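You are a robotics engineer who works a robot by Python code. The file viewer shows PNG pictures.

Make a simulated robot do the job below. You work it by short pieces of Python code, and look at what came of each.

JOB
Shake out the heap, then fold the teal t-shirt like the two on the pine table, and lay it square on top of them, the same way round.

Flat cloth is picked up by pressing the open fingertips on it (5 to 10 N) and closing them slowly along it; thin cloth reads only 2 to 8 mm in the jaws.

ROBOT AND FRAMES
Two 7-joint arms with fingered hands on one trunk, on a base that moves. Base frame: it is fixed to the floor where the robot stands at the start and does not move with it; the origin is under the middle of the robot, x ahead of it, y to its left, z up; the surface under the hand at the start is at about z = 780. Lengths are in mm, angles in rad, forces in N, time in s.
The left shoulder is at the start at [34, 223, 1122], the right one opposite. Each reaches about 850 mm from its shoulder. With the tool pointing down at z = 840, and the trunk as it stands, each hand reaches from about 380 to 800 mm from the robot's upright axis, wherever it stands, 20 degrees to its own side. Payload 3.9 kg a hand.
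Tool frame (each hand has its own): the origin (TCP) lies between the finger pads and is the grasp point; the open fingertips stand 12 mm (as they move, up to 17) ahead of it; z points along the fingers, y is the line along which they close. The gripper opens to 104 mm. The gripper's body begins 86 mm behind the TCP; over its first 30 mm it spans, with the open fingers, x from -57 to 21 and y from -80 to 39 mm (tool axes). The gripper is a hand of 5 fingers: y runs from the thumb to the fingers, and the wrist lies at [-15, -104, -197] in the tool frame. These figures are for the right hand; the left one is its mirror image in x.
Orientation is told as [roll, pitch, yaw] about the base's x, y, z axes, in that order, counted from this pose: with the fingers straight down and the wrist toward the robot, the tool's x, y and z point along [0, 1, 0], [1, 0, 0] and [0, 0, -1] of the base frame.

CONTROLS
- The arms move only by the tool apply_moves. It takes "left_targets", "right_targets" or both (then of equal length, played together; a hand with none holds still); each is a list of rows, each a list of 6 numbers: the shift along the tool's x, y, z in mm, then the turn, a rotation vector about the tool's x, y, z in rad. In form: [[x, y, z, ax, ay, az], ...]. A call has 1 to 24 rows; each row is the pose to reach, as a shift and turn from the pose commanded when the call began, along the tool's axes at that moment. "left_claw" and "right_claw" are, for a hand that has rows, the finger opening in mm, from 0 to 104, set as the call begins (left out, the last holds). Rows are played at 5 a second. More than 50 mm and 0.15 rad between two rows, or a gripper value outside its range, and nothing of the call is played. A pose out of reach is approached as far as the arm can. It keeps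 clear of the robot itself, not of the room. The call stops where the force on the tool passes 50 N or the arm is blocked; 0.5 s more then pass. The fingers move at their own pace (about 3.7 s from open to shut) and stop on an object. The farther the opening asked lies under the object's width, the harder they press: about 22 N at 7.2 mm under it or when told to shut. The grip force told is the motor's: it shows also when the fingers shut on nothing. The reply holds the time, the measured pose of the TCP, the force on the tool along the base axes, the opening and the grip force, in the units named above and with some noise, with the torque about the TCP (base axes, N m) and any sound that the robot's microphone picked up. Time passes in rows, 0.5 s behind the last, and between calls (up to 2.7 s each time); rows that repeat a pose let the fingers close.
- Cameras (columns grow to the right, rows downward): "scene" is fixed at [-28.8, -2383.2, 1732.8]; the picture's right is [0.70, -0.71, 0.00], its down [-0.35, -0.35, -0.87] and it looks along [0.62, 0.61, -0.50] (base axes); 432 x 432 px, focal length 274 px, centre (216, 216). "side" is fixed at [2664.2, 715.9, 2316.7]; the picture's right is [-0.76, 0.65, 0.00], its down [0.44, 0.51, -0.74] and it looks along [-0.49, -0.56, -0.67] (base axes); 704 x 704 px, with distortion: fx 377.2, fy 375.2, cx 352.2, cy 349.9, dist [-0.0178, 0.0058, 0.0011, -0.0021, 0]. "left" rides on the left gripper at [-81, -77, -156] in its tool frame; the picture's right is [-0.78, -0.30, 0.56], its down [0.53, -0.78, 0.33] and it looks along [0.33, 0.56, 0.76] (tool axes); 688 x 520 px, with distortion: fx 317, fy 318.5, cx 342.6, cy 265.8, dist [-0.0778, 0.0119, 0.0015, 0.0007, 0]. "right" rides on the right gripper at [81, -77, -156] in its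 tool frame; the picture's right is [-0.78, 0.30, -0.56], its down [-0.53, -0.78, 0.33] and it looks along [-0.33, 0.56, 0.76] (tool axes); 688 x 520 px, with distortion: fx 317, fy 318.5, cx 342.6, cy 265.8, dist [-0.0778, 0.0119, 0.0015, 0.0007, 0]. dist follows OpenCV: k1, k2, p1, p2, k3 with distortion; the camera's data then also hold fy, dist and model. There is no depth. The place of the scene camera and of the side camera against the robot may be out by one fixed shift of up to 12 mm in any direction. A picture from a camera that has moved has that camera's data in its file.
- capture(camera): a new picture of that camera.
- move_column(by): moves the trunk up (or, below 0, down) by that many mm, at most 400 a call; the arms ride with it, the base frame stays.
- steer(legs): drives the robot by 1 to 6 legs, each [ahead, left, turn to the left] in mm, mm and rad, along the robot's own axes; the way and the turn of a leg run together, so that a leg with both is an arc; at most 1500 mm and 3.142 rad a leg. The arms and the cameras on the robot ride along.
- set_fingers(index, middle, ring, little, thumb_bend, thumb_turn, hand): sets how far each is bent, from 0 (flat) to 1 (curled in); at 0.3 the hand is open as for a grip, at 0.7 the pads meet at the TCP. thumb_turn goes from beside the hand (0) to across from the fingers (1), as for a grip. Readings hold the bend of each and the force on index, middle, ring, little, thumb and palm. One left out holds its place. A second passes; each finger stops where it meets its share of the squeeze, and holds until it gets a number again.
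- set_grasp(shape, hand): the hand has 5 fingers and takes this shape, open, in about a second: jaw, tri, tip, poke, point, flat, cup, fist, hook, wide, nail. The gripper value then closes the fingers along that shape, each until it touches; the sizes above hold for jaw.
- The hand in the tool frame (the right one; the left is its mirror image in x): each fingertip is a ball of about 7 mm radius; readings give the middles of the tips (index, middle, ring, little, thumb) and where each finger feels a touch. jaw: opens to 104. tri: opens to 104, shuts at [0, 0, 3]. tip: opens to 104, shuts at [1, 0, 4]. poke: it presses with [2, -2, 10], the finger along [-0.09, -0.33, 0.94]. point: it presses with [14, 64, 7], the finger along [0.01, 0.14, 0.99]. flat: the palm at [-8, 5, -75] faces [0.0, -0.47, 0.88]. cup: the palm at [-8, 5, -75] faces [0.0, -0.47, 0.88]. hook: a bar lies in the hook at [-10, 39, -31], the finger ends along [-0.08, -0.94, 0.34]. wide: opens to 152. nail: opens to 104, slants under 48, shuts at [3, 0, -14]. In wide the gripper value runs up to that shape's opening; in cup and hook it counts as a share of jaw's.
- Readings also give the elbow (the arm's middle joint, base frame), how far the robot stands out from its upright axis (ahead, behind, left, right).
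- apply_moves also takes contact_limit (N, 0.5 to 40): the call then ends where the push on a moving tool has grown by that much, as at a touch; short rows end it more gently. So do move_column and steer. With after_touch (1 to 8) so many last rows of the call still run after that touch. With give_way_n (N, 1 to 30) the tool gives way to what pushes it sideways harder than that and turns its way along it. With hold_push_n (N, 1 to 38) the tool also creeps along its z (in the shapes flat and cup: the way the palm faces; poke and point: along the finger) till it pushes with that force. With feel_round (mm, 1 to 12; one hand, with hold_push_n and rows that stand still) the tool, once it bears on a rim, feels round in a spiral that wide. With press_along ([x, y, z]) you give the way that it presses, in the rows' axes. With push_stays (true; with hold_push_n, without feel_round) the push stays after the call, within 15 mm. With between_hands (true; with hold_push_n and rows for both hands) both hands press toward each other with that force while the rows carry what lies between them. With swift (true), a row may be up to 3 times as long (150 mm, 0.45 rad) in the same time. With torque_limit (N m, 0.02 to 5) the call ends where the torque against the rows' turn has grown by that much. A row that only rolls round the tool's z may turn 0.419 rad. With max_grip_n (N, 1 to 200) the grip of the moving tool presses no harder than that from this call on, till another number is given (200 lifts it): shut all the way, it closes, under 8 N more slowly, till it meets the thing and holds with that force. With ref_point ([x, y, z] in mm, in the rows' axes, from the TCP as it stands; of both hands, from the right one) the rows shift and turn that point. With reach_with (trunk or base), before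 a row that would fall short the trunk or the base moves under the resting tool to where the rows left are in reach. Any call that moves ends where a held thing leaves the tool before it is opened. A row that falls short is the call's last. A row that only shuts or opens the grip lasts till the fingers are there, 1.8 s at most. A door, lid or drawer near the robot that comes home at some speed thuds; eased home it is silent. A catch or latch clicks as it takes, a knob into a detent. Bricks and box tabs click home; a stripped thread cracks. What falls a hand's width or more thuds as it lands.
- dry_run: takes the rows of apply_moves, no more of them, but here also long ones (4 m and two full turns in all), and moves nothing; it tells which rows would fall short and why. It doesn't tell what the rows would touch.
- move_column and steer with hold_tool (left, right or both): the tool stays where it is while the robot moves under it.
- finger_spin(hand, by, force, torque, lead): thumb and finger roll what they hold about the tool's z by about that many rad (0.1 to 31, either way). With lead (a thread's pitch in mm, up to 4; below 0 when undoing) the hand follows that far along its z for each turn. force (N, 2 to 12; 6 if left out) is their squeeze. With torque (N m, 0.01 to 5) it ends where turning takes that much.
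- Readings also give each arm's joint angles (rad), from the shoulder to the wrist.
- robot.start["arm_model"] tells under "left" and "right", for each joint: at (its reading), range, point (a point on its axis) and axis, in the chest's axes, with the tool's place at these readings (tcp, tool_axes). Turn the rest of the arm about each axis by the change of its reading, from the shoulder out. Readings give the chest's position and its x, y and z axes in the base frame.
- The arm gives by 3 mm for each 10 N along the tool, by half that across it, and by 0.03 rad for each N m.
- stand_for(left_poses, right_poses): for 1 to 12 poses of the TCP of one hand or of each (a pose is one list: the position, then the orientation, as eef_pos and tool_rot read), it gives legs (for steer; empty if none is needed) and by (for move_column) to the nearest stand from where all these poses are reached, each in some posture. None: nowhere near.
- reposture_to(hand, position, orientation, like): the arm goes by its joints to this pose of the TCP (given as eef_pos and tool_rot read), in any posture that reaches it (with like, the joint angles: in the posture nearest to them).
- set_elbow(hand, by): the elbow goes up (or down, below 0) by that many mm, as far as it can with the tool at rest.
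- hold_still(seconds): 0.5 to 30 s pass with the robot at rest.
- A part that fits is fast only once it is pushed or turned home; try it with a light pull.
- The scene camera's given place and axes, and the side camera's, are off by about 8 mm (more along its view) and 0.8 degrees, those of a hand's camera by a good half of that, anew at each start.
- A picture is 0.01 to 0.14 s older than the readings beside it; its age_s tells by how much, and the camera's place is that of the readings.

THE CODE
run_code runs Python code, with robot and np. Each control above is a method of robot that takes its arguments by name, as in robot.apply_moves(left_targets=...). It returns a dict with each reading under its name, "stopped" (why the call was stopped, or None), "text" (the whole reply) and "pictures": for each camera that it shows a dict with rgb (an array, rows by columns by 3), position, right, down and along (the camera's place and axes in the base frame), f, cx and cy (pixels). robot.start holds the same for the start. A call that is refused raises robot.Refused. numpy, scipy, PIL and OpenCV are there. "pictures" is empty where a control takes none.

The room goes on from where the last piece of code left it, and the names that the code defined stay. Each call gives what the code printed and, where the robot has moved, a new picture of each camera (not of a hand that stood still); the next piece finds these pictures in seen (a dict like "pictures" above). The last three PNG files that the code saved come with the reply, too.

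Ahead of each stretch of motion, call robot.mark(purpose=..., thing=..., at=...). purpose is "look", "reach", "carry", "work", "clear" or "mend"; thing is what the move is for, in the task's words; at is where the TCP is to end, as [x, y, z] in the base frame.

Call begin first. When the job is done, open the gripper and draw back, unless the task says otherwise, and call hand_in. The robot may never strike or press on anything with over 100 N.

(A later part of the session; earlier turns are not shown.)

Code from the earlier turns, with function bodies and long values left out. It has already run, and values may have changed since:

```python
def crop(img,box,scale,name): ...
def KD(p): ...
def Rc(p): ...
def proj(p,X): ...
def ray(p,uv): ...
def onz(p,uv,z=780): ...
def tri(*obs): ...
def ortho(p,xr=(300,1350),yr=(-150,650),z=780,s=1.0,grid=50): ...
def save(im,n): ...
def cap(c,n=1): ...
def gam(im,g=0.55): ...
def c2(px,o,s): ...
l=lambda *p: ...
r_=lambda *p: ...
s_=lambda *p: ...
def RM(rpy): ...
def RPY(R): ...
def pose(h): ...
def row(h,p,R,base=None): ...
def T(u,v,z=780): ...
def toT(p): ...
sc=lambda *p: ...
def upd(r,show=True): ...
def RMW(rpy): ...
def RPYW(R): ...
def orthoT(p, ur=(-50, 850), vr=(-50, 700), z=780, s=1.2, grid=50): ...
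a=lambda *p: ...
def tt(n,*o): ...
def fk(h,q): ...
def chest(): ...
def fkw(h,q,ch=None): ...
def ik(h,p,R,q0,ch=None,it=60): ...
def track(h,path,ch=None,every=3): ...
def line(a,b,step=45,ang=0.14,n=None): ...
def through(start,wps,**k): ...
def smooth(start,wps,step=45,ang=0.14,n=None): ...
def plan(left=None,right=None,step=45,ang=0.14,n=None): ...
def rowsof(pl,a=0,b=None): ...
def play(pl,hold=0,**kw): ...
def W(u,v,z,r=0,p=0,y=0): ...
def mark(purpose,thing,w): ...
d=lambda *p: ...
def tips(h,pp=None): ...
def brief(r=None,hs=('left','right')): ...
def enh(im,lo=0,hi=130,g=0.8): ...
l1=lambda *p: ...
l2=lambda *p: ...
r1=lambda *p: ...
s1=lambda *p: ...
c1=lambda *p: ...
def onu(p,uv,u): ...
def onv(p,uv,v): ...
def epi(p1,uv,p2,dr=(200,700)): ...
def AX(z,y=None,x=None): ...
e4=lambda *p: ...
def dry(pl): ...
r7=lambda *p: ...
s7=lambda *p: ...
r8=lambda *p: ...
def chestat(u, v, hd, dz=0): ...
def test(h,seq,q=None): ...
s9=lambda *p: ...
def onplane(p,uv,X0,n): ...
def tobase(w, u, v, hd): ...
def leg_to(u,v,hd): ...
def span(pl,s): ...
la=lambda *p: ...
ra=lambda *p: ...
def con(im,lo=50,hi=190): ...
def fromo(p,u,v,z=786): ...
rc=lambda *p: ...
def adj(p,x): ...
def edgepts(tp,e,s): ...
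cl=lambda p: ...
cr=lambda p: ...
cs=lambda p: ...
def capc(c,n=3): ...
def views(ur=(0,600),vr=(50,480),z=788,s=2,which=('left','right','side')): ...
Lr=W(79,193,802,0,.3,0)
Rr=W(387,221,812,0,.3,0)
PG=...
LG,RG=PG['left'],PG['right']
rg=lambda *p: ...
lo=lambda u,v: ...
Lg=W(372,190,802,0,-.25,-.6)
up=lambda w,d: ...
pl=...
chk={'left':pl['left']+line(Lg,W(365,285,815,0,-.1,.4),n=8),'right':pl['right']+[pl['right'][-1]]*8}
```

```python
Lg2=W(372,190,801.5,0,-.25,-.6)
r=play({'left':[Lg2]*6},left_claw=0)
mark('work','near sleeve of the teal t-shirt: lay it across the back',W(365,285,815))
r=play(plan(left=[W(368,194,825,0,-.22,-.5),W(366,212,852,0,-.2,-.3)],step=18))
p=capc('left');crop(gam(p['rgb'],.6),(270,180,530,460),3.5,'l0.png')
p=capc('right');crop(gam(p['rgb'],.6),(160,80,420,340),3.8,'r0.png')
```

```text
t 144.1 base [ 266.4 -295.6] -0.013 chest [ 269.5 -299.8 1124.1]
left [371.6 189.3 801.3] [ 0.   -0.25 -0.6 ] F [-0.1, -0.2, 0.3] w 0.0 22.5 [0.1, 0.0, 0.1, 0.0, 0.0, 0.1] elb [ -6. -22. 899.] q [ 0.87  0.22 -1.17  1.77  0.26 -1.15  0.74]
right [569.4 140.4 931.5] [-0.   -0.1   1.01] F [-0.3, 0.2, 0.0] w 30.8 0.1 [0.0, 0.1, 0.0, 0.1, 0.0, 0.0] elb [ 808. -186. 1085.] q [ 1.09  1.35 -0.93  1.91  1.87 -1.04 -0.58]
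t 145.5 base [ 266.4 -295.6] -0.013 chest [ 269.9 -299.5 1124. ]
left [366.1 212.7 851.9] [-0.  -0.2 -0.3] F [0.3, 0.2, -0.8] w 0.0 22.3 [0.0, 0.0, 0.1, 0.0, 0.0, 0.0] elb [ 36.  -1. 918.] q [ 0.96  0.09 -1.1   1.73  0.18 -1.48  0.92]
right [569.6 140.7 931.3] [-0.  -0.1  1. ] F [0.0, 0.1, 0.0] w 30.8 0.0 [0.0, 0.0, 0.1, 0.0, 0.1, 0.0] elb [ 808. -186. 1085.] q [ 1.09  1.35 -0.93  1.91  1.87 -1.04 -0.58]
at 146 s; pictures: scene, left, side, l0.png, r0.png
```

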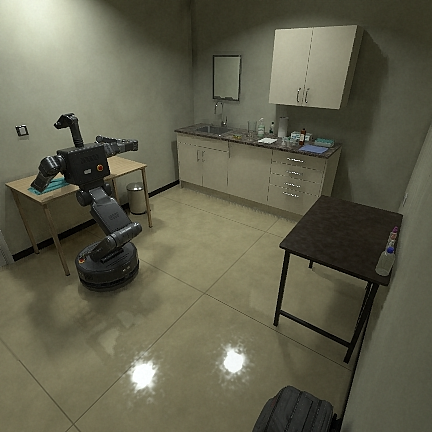

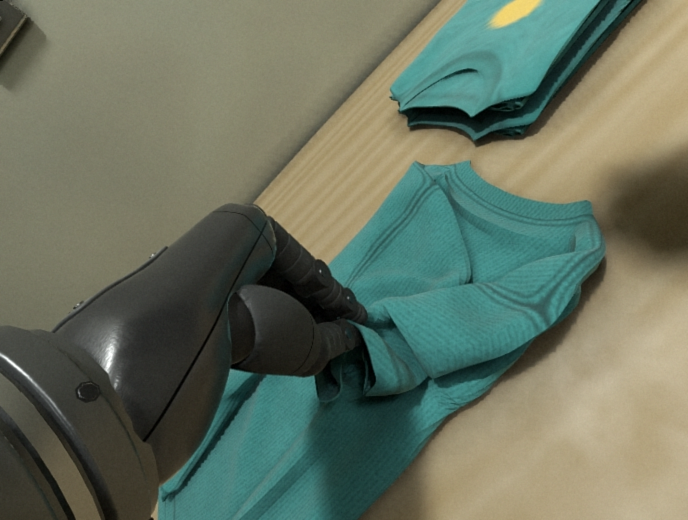

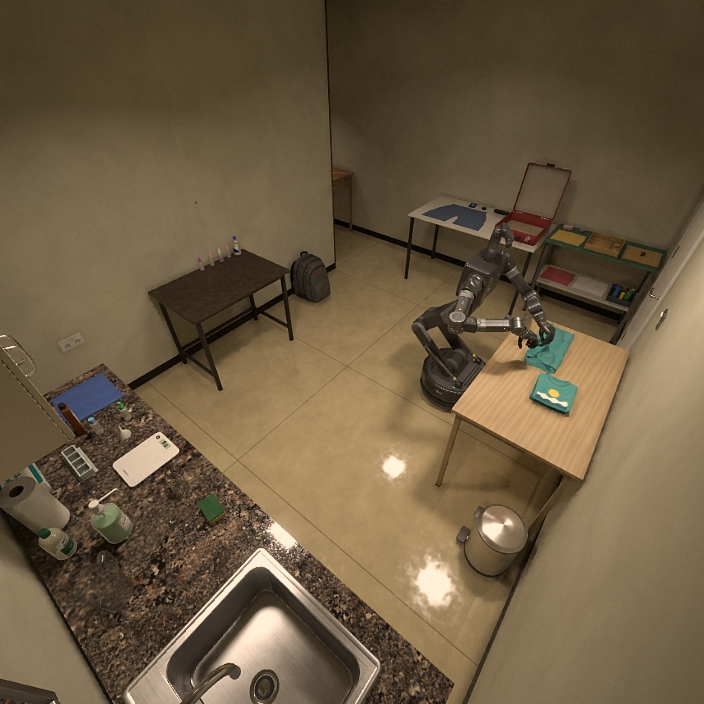

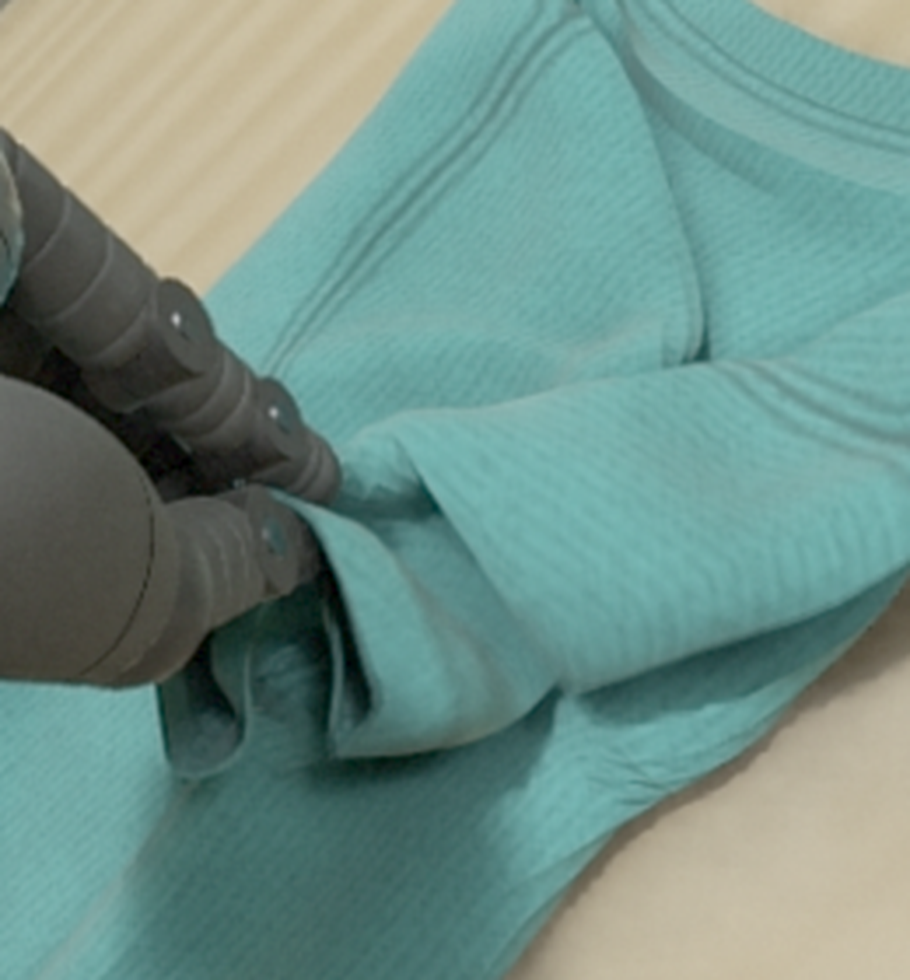

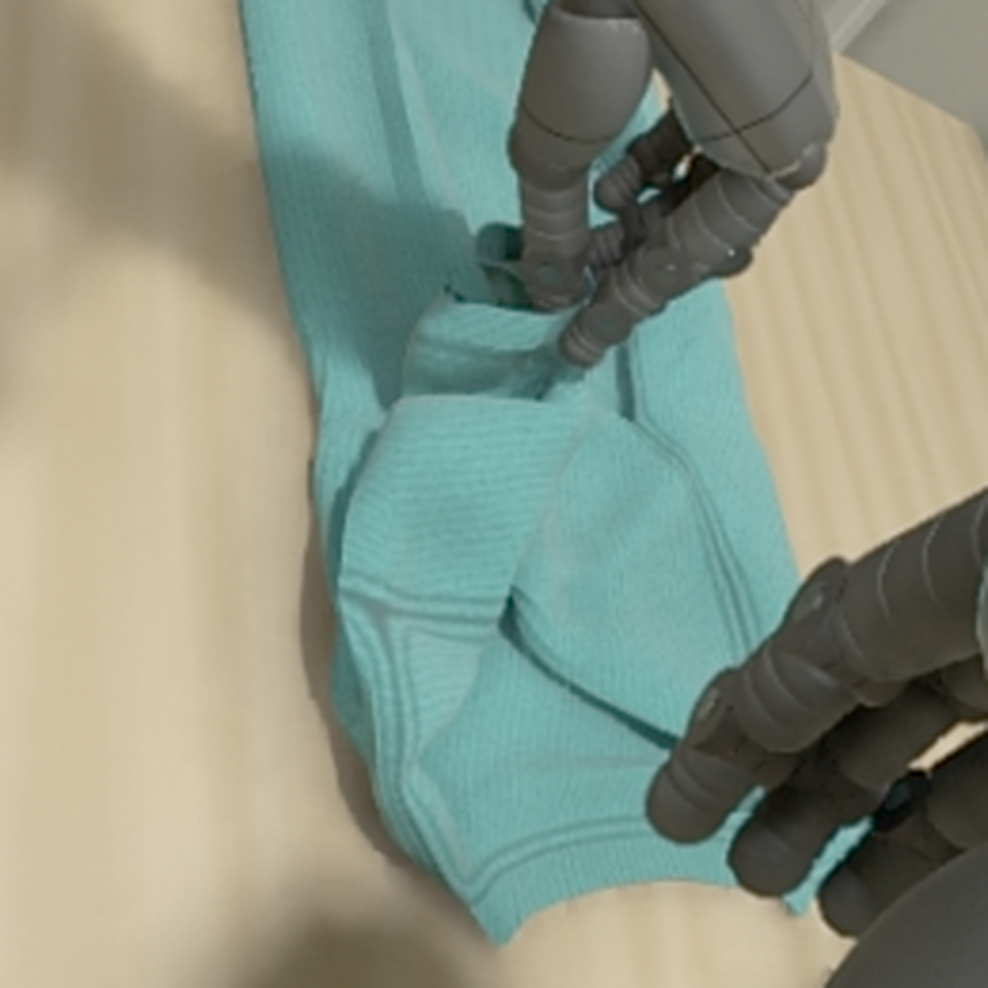

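```python
pl=plan(left=[W(368,250,850,0,-.15,0.05),W(370,282,822,0,-.1,.35)],step=16,ang=.11)
if dry(pl):
    r=play(pl)
    p=capc('left');crop(gam(p['rgb'],.6),(270,160,590,500),3,'l0.png')
    p=capc('right');crop(gam(p['rgb'],.6),(160,80,420,340),3.8,'r0.png')
    save(orthoT(p,ur=(200,600),vr=(80,400),z=795,s=2.6),'o.png')
```

```text
7 rows: ['every row is in reach']
t 147.7 base [ 266.4 -295.6] -0.013 chest [ 270.2 -299.5 1124.5]
left [369.6 281.5 822. ] [ 0.   -0.11  0.35] F [0.3, 0.0, -0.7] w 0.0 21.5 [0.0, 0.1, 0.1, 0.1, 0.0, 0.0] elb [121.  30. 987.] q [ 1.2  -0.17 -1.27  1.11  0.25 -1.62  1.48]
right [569.6 140.6 931. ] [-0.  -0.1  1. ] F [-0.1, 0.2, 0.1] w 30.8 0.1 [0.1, 0.1, 0.1, 0.1, 0.1, 0.1] elb [ 808. -186. 1085.] q [ 1.09  1.35 -0.93  1.92  1.87 -1.04 -0.58]
at 148 s; pictures: scene, left, side, l0.png, r0.png, o.png
```

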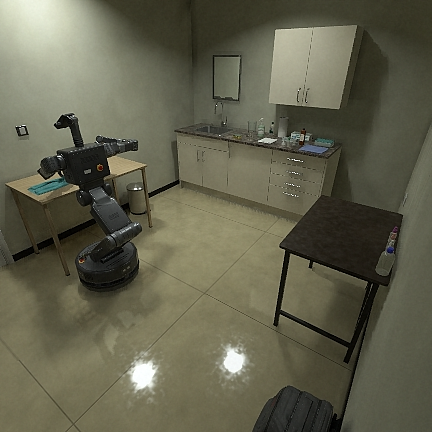

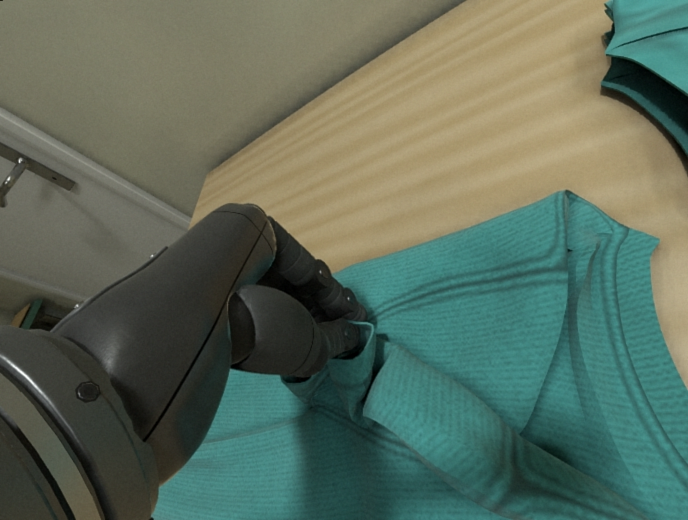

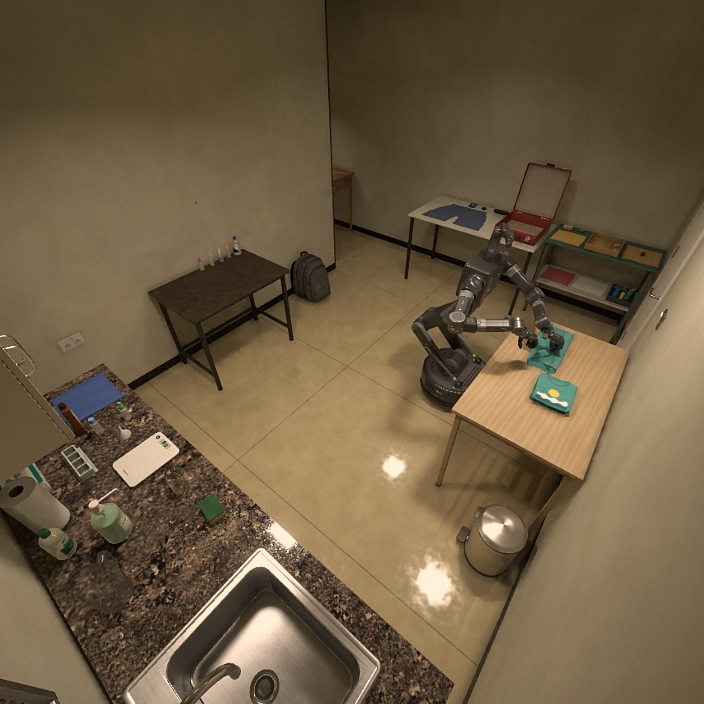

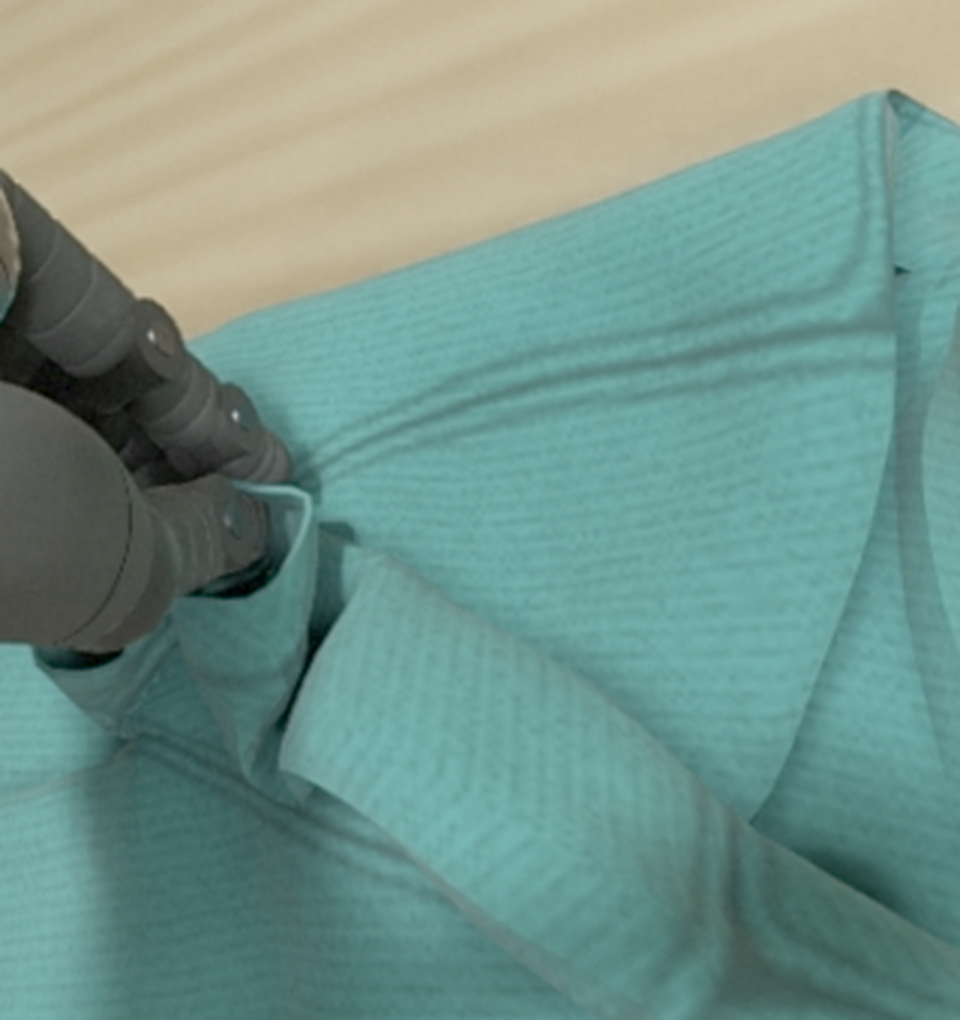

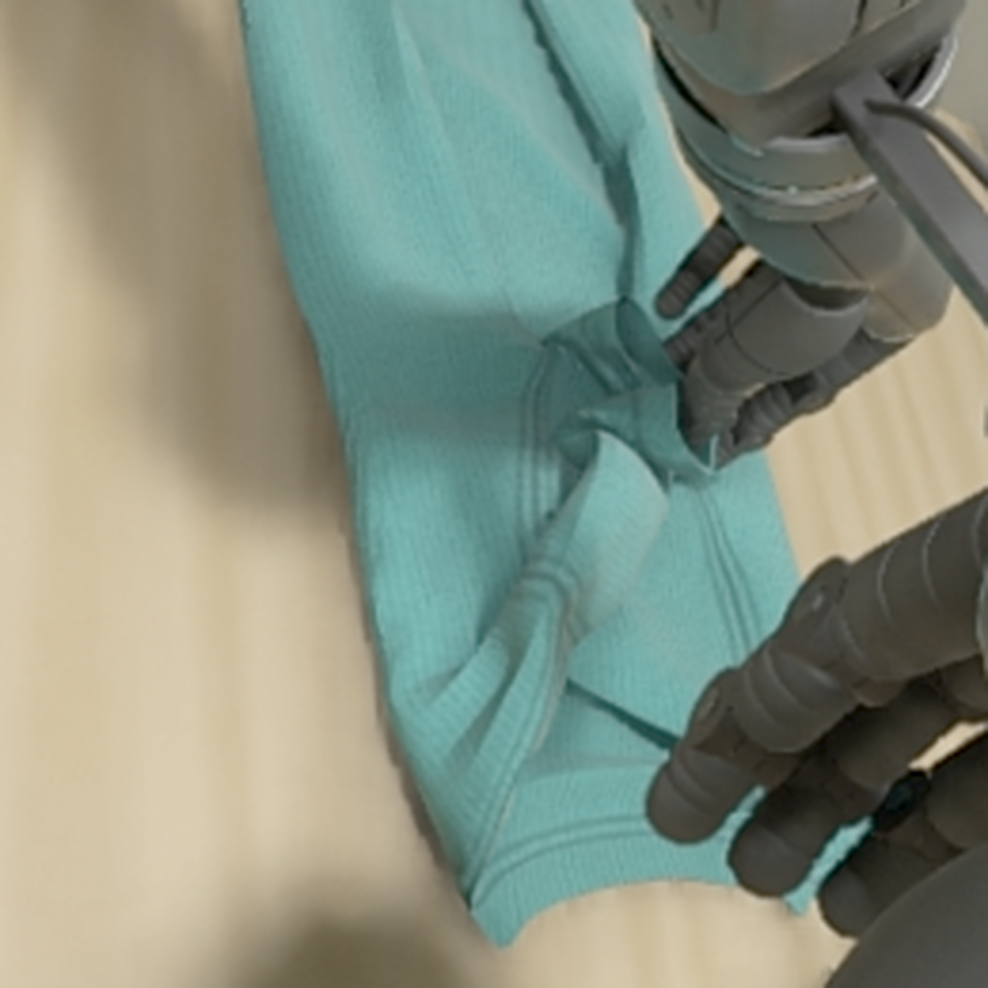

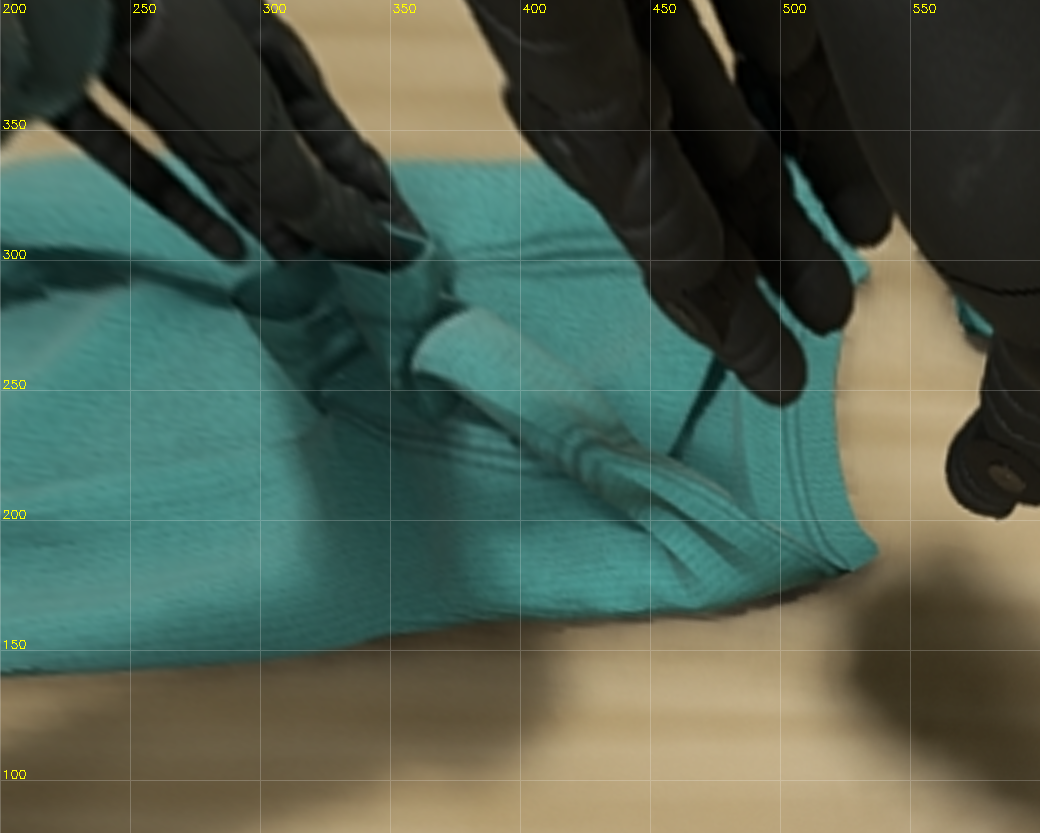

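```python
Lr=W(392,262,813,0,-.05,.3)
r=play(plan(left=[Lr],step=12))
mark('clear','near sleeve of the teal t-shirt',W(340,280,900))
r=play({'left':[Lr]*3},left_claw=30)
pl=plan(left=[W(388,266,840,0,-.05,.2),W(350,285,890,0,-.1,-.3),W(310,300,920,0,-.15,-.8)],step=30,ang=.13)
if dry(pl):
    r=play(pl)
    PH={c:capc(c,4) for c in ['left','right']}
    save(orthoT(PH['left'],ur=(250,600),vr=(80,400),z=795,s=3),'l1.png')
    save(orthoT(PH['right'],ur=(250,600),vr=(80,400),z=795,s=3),'r1.png')
```

```text
t 152.3 base [ 266.4 -295.6] -0.013 chest [ 270.3 -299.4 1124.2]
left [392.6 262.7 813.6] [-0.   -0.05  0.31] F [-0.3, 0.1, -0.3] w 0.0 21.6 [0.0, 0.0, 0.0, 0.0, 0.0, 0.1] elb [129.  33. 997.] q [ 1.24 -0.19 -1.35  1.1   0.38 -1.6   1.51]
right [569.6 140.6 931.5] [-0.   -0.1   1.01] F [-0.2, 0.0, 0.2] w 30.8 0.1 [0.0, 0.0, 0.1, 0.0, 0.0, 0.0] elb [ 808. -186. 1085.] q [ 1.09  1.35 -0.93  1.92  1.87 -1.04 -0.58]
t 153.4 base [ 266.4 -295.6] -0.013 chest [ 270.2 -299.4 1124. ]
left [392.1 262.2 812.5] [ 0.   -0.05  0.3 ] F [0.2, 0.2, -0.4] w 30.2 0.0 [0.0, 0.1, 0.0, 0.0, 0.0, 0.0] elb [ 127.   35. 1001.] q [ 1.25 -0.19 -1.38  1.1   0.4  -1.59  1.52]
right [569.5 140.6 931.5] [-0.   -0.1   1.01] F [-0.3, 0.2, -0.1] w 30.8 0.1 [0.0, 0.0, 0.0, 0.0, 0.0, 0.0] elb [ 808. -186. 1085.] q [ 1.09  1.35 -0.93  1.92  1.87 -1.04 -0.58]
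9 rows: ['every row is in reach']
t 155.8 base [ 266.4 -295.6] -0.013 chest [ 269.  -299.  1124.2]
left [309.3 300.3 920. ] [-0.   -0.15 -0.8 ] F [0.2, 0.2, -0.6] w 29.7 0.1 [0.0, 0.0, 0.0, 0.1, 0.0, 0.0] elb [ -47.   50. 1062.] q [ 1.45  0.35 -1.32  1.43  1.14 -0.95  0.3 ]
right [569.5 140.7 931.4] [-0.   -0.1   1.01] F [-0.1, 0.2, 0.4] w 30.8 0.1 [0.0, 0.0, 0.0, 0.1, 0.0, 0.1] elb [ 808. -187. 1085.] q [ 1.09  1.35 -0.93  1.91  1.87 -1.04 -0.58]
at 156 s; pictures: scene, left, side, l1.png, r1.png
```

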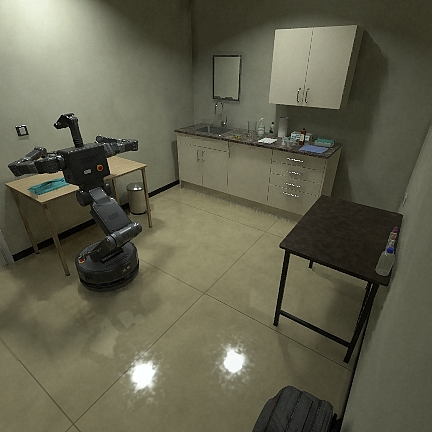

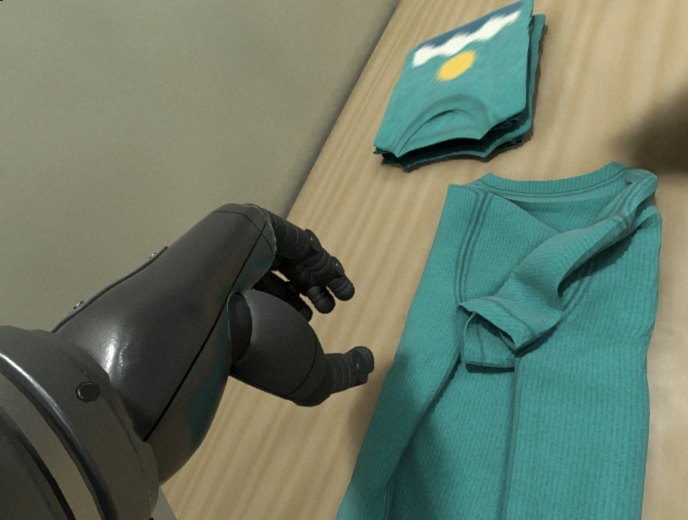

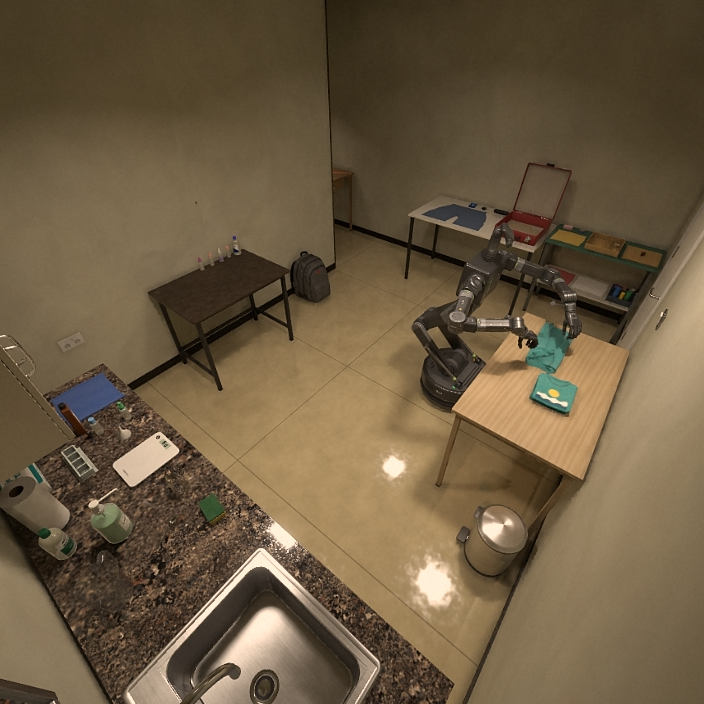

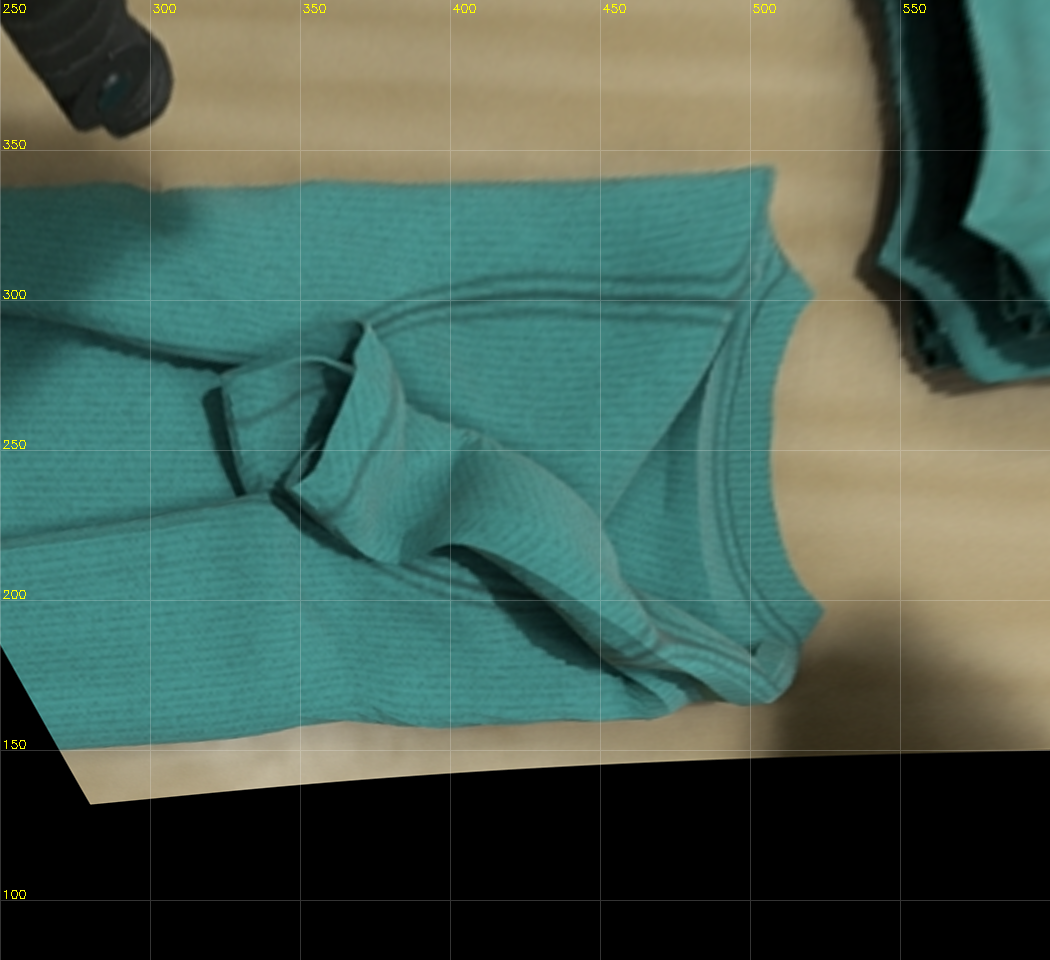

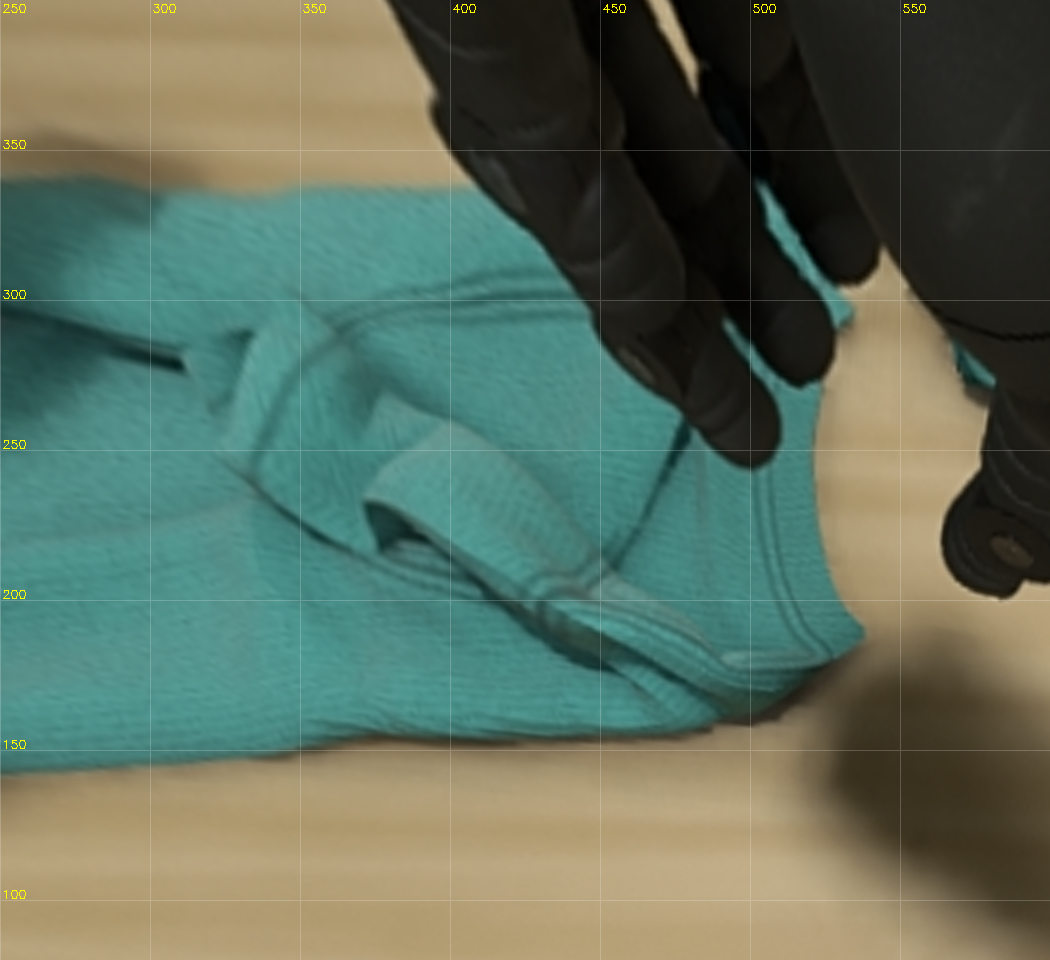

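```python
LH,RH=PH['left'],PH['right']
lo=lambda u,v:fromo(LH,u,v,795);ro=lambda u,v:fromo(RH,u,v,795)
tt('loop',(LH,lo(400,218)),(RH,ro(372,233)))
tt('shoulder tip',(LH,lo(468,183)),(RH,ro(437,200)))
tt('cuff tip',(LH,lo(347,237)),(RH,ro(323,248)))
tt('cuff peak',(LH,lo(371,292)),(RH,ro(350,303)))
tt('valley',(LH,lo(383,212)),(RH,ro(376,215)))
tt('ridge back',(LH,lo(410,256)),(RH,ro(395,260)))
tt('neck near',(LH,lo(524,197)),(RH,ro(537,188)))
tt('neck far',(LH,lo(521,301)),(RH,ro(534,294)))
tt('corner near',(LH,lo(507,166)),(RH,ro(500,163)))
crop(gam(LH['rgb'],.7),(430,140,688,400),4.5,'l1.png')
crop(gam(RH['rgb'],.7),(220,140,400,340),5.5,'r1.png')
```

```text
loop [391.1 215.1 818.2] [0.9, 0.9]
shoulder tip [451.9 183.2 820.6] [1.1, 1.1]
cuff tip [342.9 232.5 814.8] [0.0, 0.0]
cuff peak [366.1 284.9 812.7] [0.6, 0.6]
valley [380.9 211.1 801. ] [0.1, 0.1]
ridge back [404.1 251.3 807.1] [1.1, 1.1]
neck near [534.3 196.9 781.9] [1.4, 1.4]
neck far [531.1 306.3 782.7] [0.5, 0.5]
corner near [502.2 163.8 799. ] [2.7, 2.7]
at 156 s; pictures: l1.png, r1.png
```

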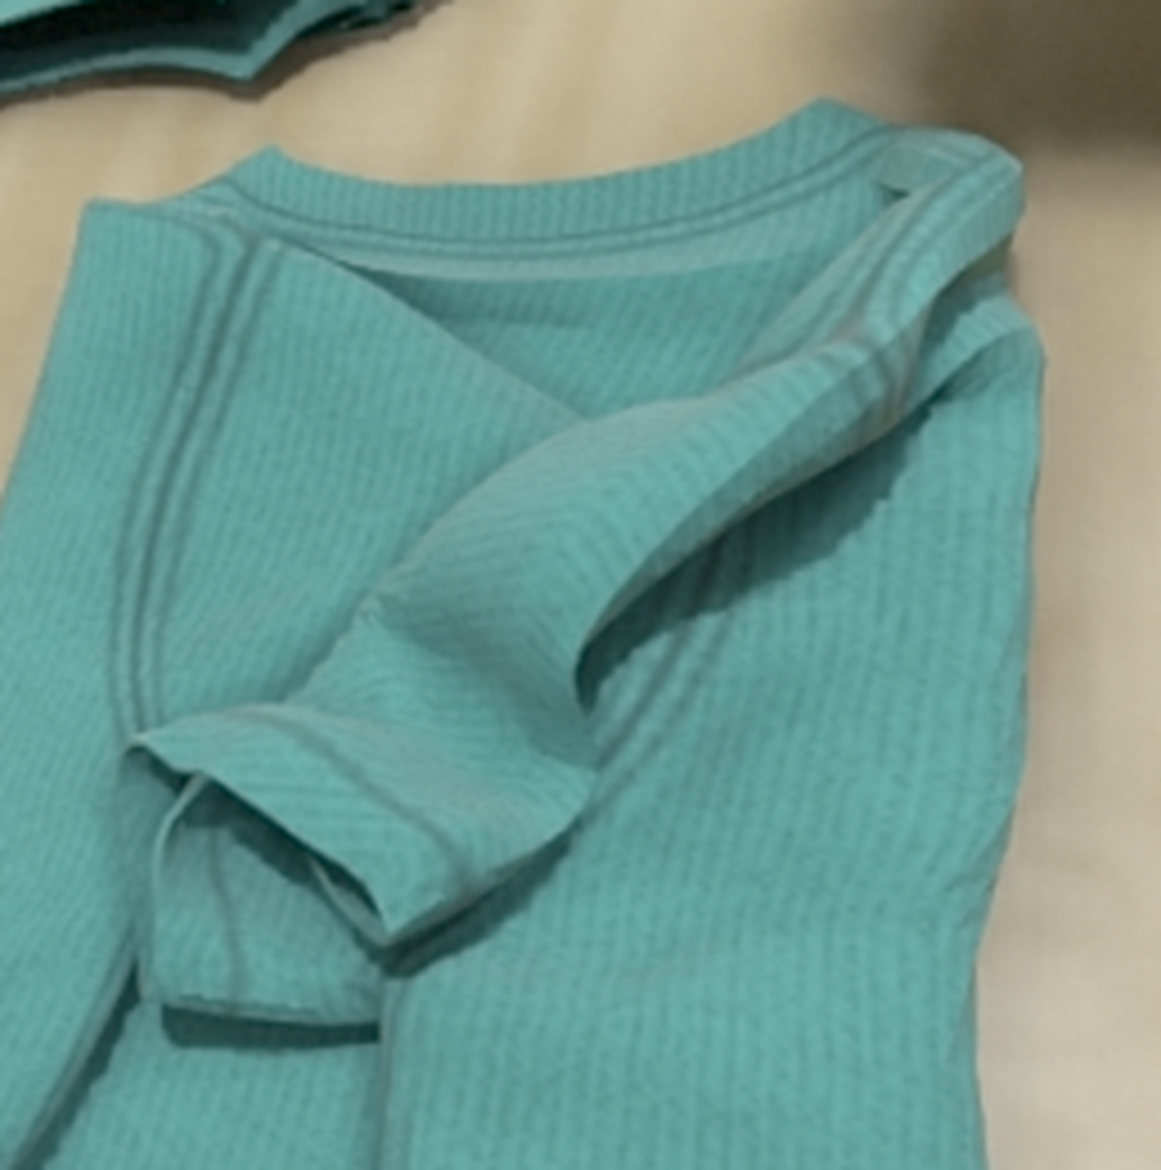

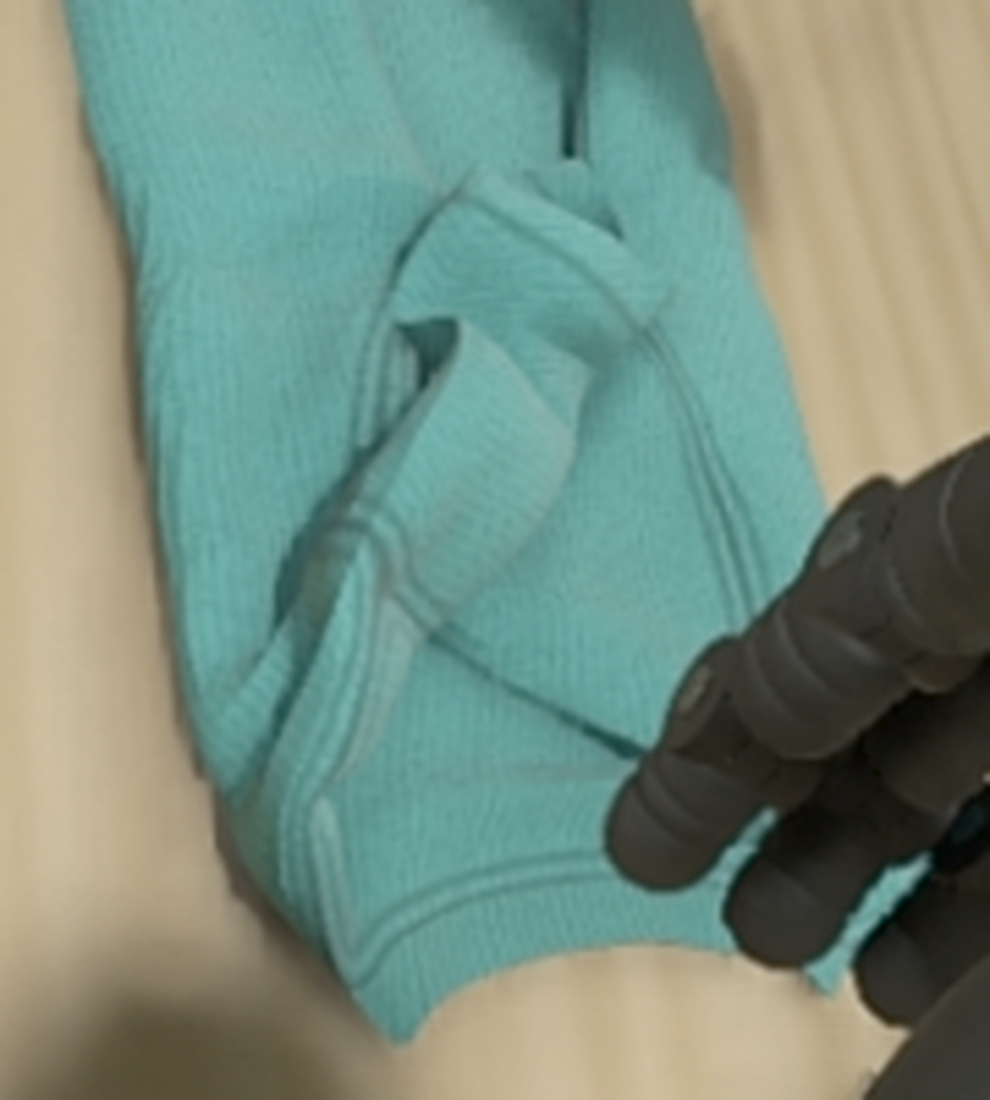

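```python
Lg=W(402,222,814,0,-.5,-.55);Le=W(446,268,816,0,-.2,-.55)
pl=plan(left=[W(345,215,880,0,-.4,-.6),up(Lg,40),Lg],step=24)
pl2=smooth(Lg,[W(414,234,838,0,-.4,-.55),W(434,255,836,0,-.3,-.55),Le],step=14)
if dry({'left':pl['left']+pl2}):
    mark('reach','near sleeve of the teal t-shirt',Lg)
    r=play(pl)
    p=capc('left');crop(gam(p['rgb'],.6),(270,220,490,440),4,'l0.png')
    r=play({'left':[Lg]*6},left_claw=0)
    mark('work','near sleeve of the teal t-shirt: lay it flat',Le)
    r=play(plan(left=[W(414,234,838,0,-.4,-.55),W(434,255,836,0,-.3,-.55),Le],step=14))
    p=capc('left');crop(gam(p['rgb'],.6),(270,180,590,500),3,'l1.png')
    p=capc('right');crop(gam(p['rgb'],.7),(220,140,400,340),5,'r1.png')
```

```text
16 rows: ['every row is in reach']
t 158.1 base [ 266.4 -295.6] -0.013 chest [ 269.6 -299.3 1123.7]
left [402.4 222.3 813. ] [ 0.   -0.5  -0.55] F [0.0, 0.1, 0.2] w 29.7 0.0 [0.1, 0.0, 0.0, 0.0, 0.0, 0.1] elb [ -6.   2. 928.] q [ 1.    0.22 -1.4   1.68 -0.04 -0.95  1.15]
right [569.4 140.7 931.5] [-0.   -0.1   1.01] F [-0.3, 0.2, -0.1] w 30.8 0.1 [0.1, 0.0, 0.0, 0.0, 0.0, 0.0] elb [ 808. -186. 1085.] q [ 1.09  1.35 -0.93  1.91  1.87 -1.04 -0.58]
t 160.0 base [ 266.4 -295.6] -0.013 chest [ 269.6 -299.5 1123.7]
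left [401.4 221.8 814.2] [ 0.   -0.5  -0.54] F [0.1, 0.1, -0.1] w 0.0 11.4 [0.0, 0.1, 0.1, 0.1, 0.0, 0.0] elb [ -5.   2. 927.] q [ 1.    0.22 -1.4   1.69 -0.04 -0.96  1.15]
right [569.5 140.6 931.4] [-0.   -0.1   1.01] F [-0.2, 0.3, 0.1] w 30.8 0.0 [0.0, 0.1, 0.0, 0.1, 0.0, 0.0] elb [ 808. -186. 1085.] q [ 1.09  1.35 -0.93  1.91  1.87 -1.04 -0.58]
t 162.0 base [ 266.4 -295.6] -0.013 chest [ 270.1 -298.9 1123.5]
left [446.3 267.6 816.3] [ 0.   -0.2  -0.55] F [0.2, -0.3, 0.0] w 0.0 22.3 [0.0, 0.1, 0.0, 0.0, 0.0, 0.0] elb [ 75.  42. 994.] q [ 1.25 -0.02 -1.42  1.26  0.51 -0.97  0.9 ]
right [569.4 140.8 931.5] [-0.   -0.1   1.01] F [-0.3, 0.1, 0.2] w 30.8 0.1 [0.0, 0.1, 0.1, 0.1, 0.0, 0.0] elb [ 808. -186. 1085.] q [ 1.09  1.35 -0.93  1.92  1.87 -1.04 -0.58]
at 162 s; pictures: scene, left, side, l0.png, l1.png, r1.png
```

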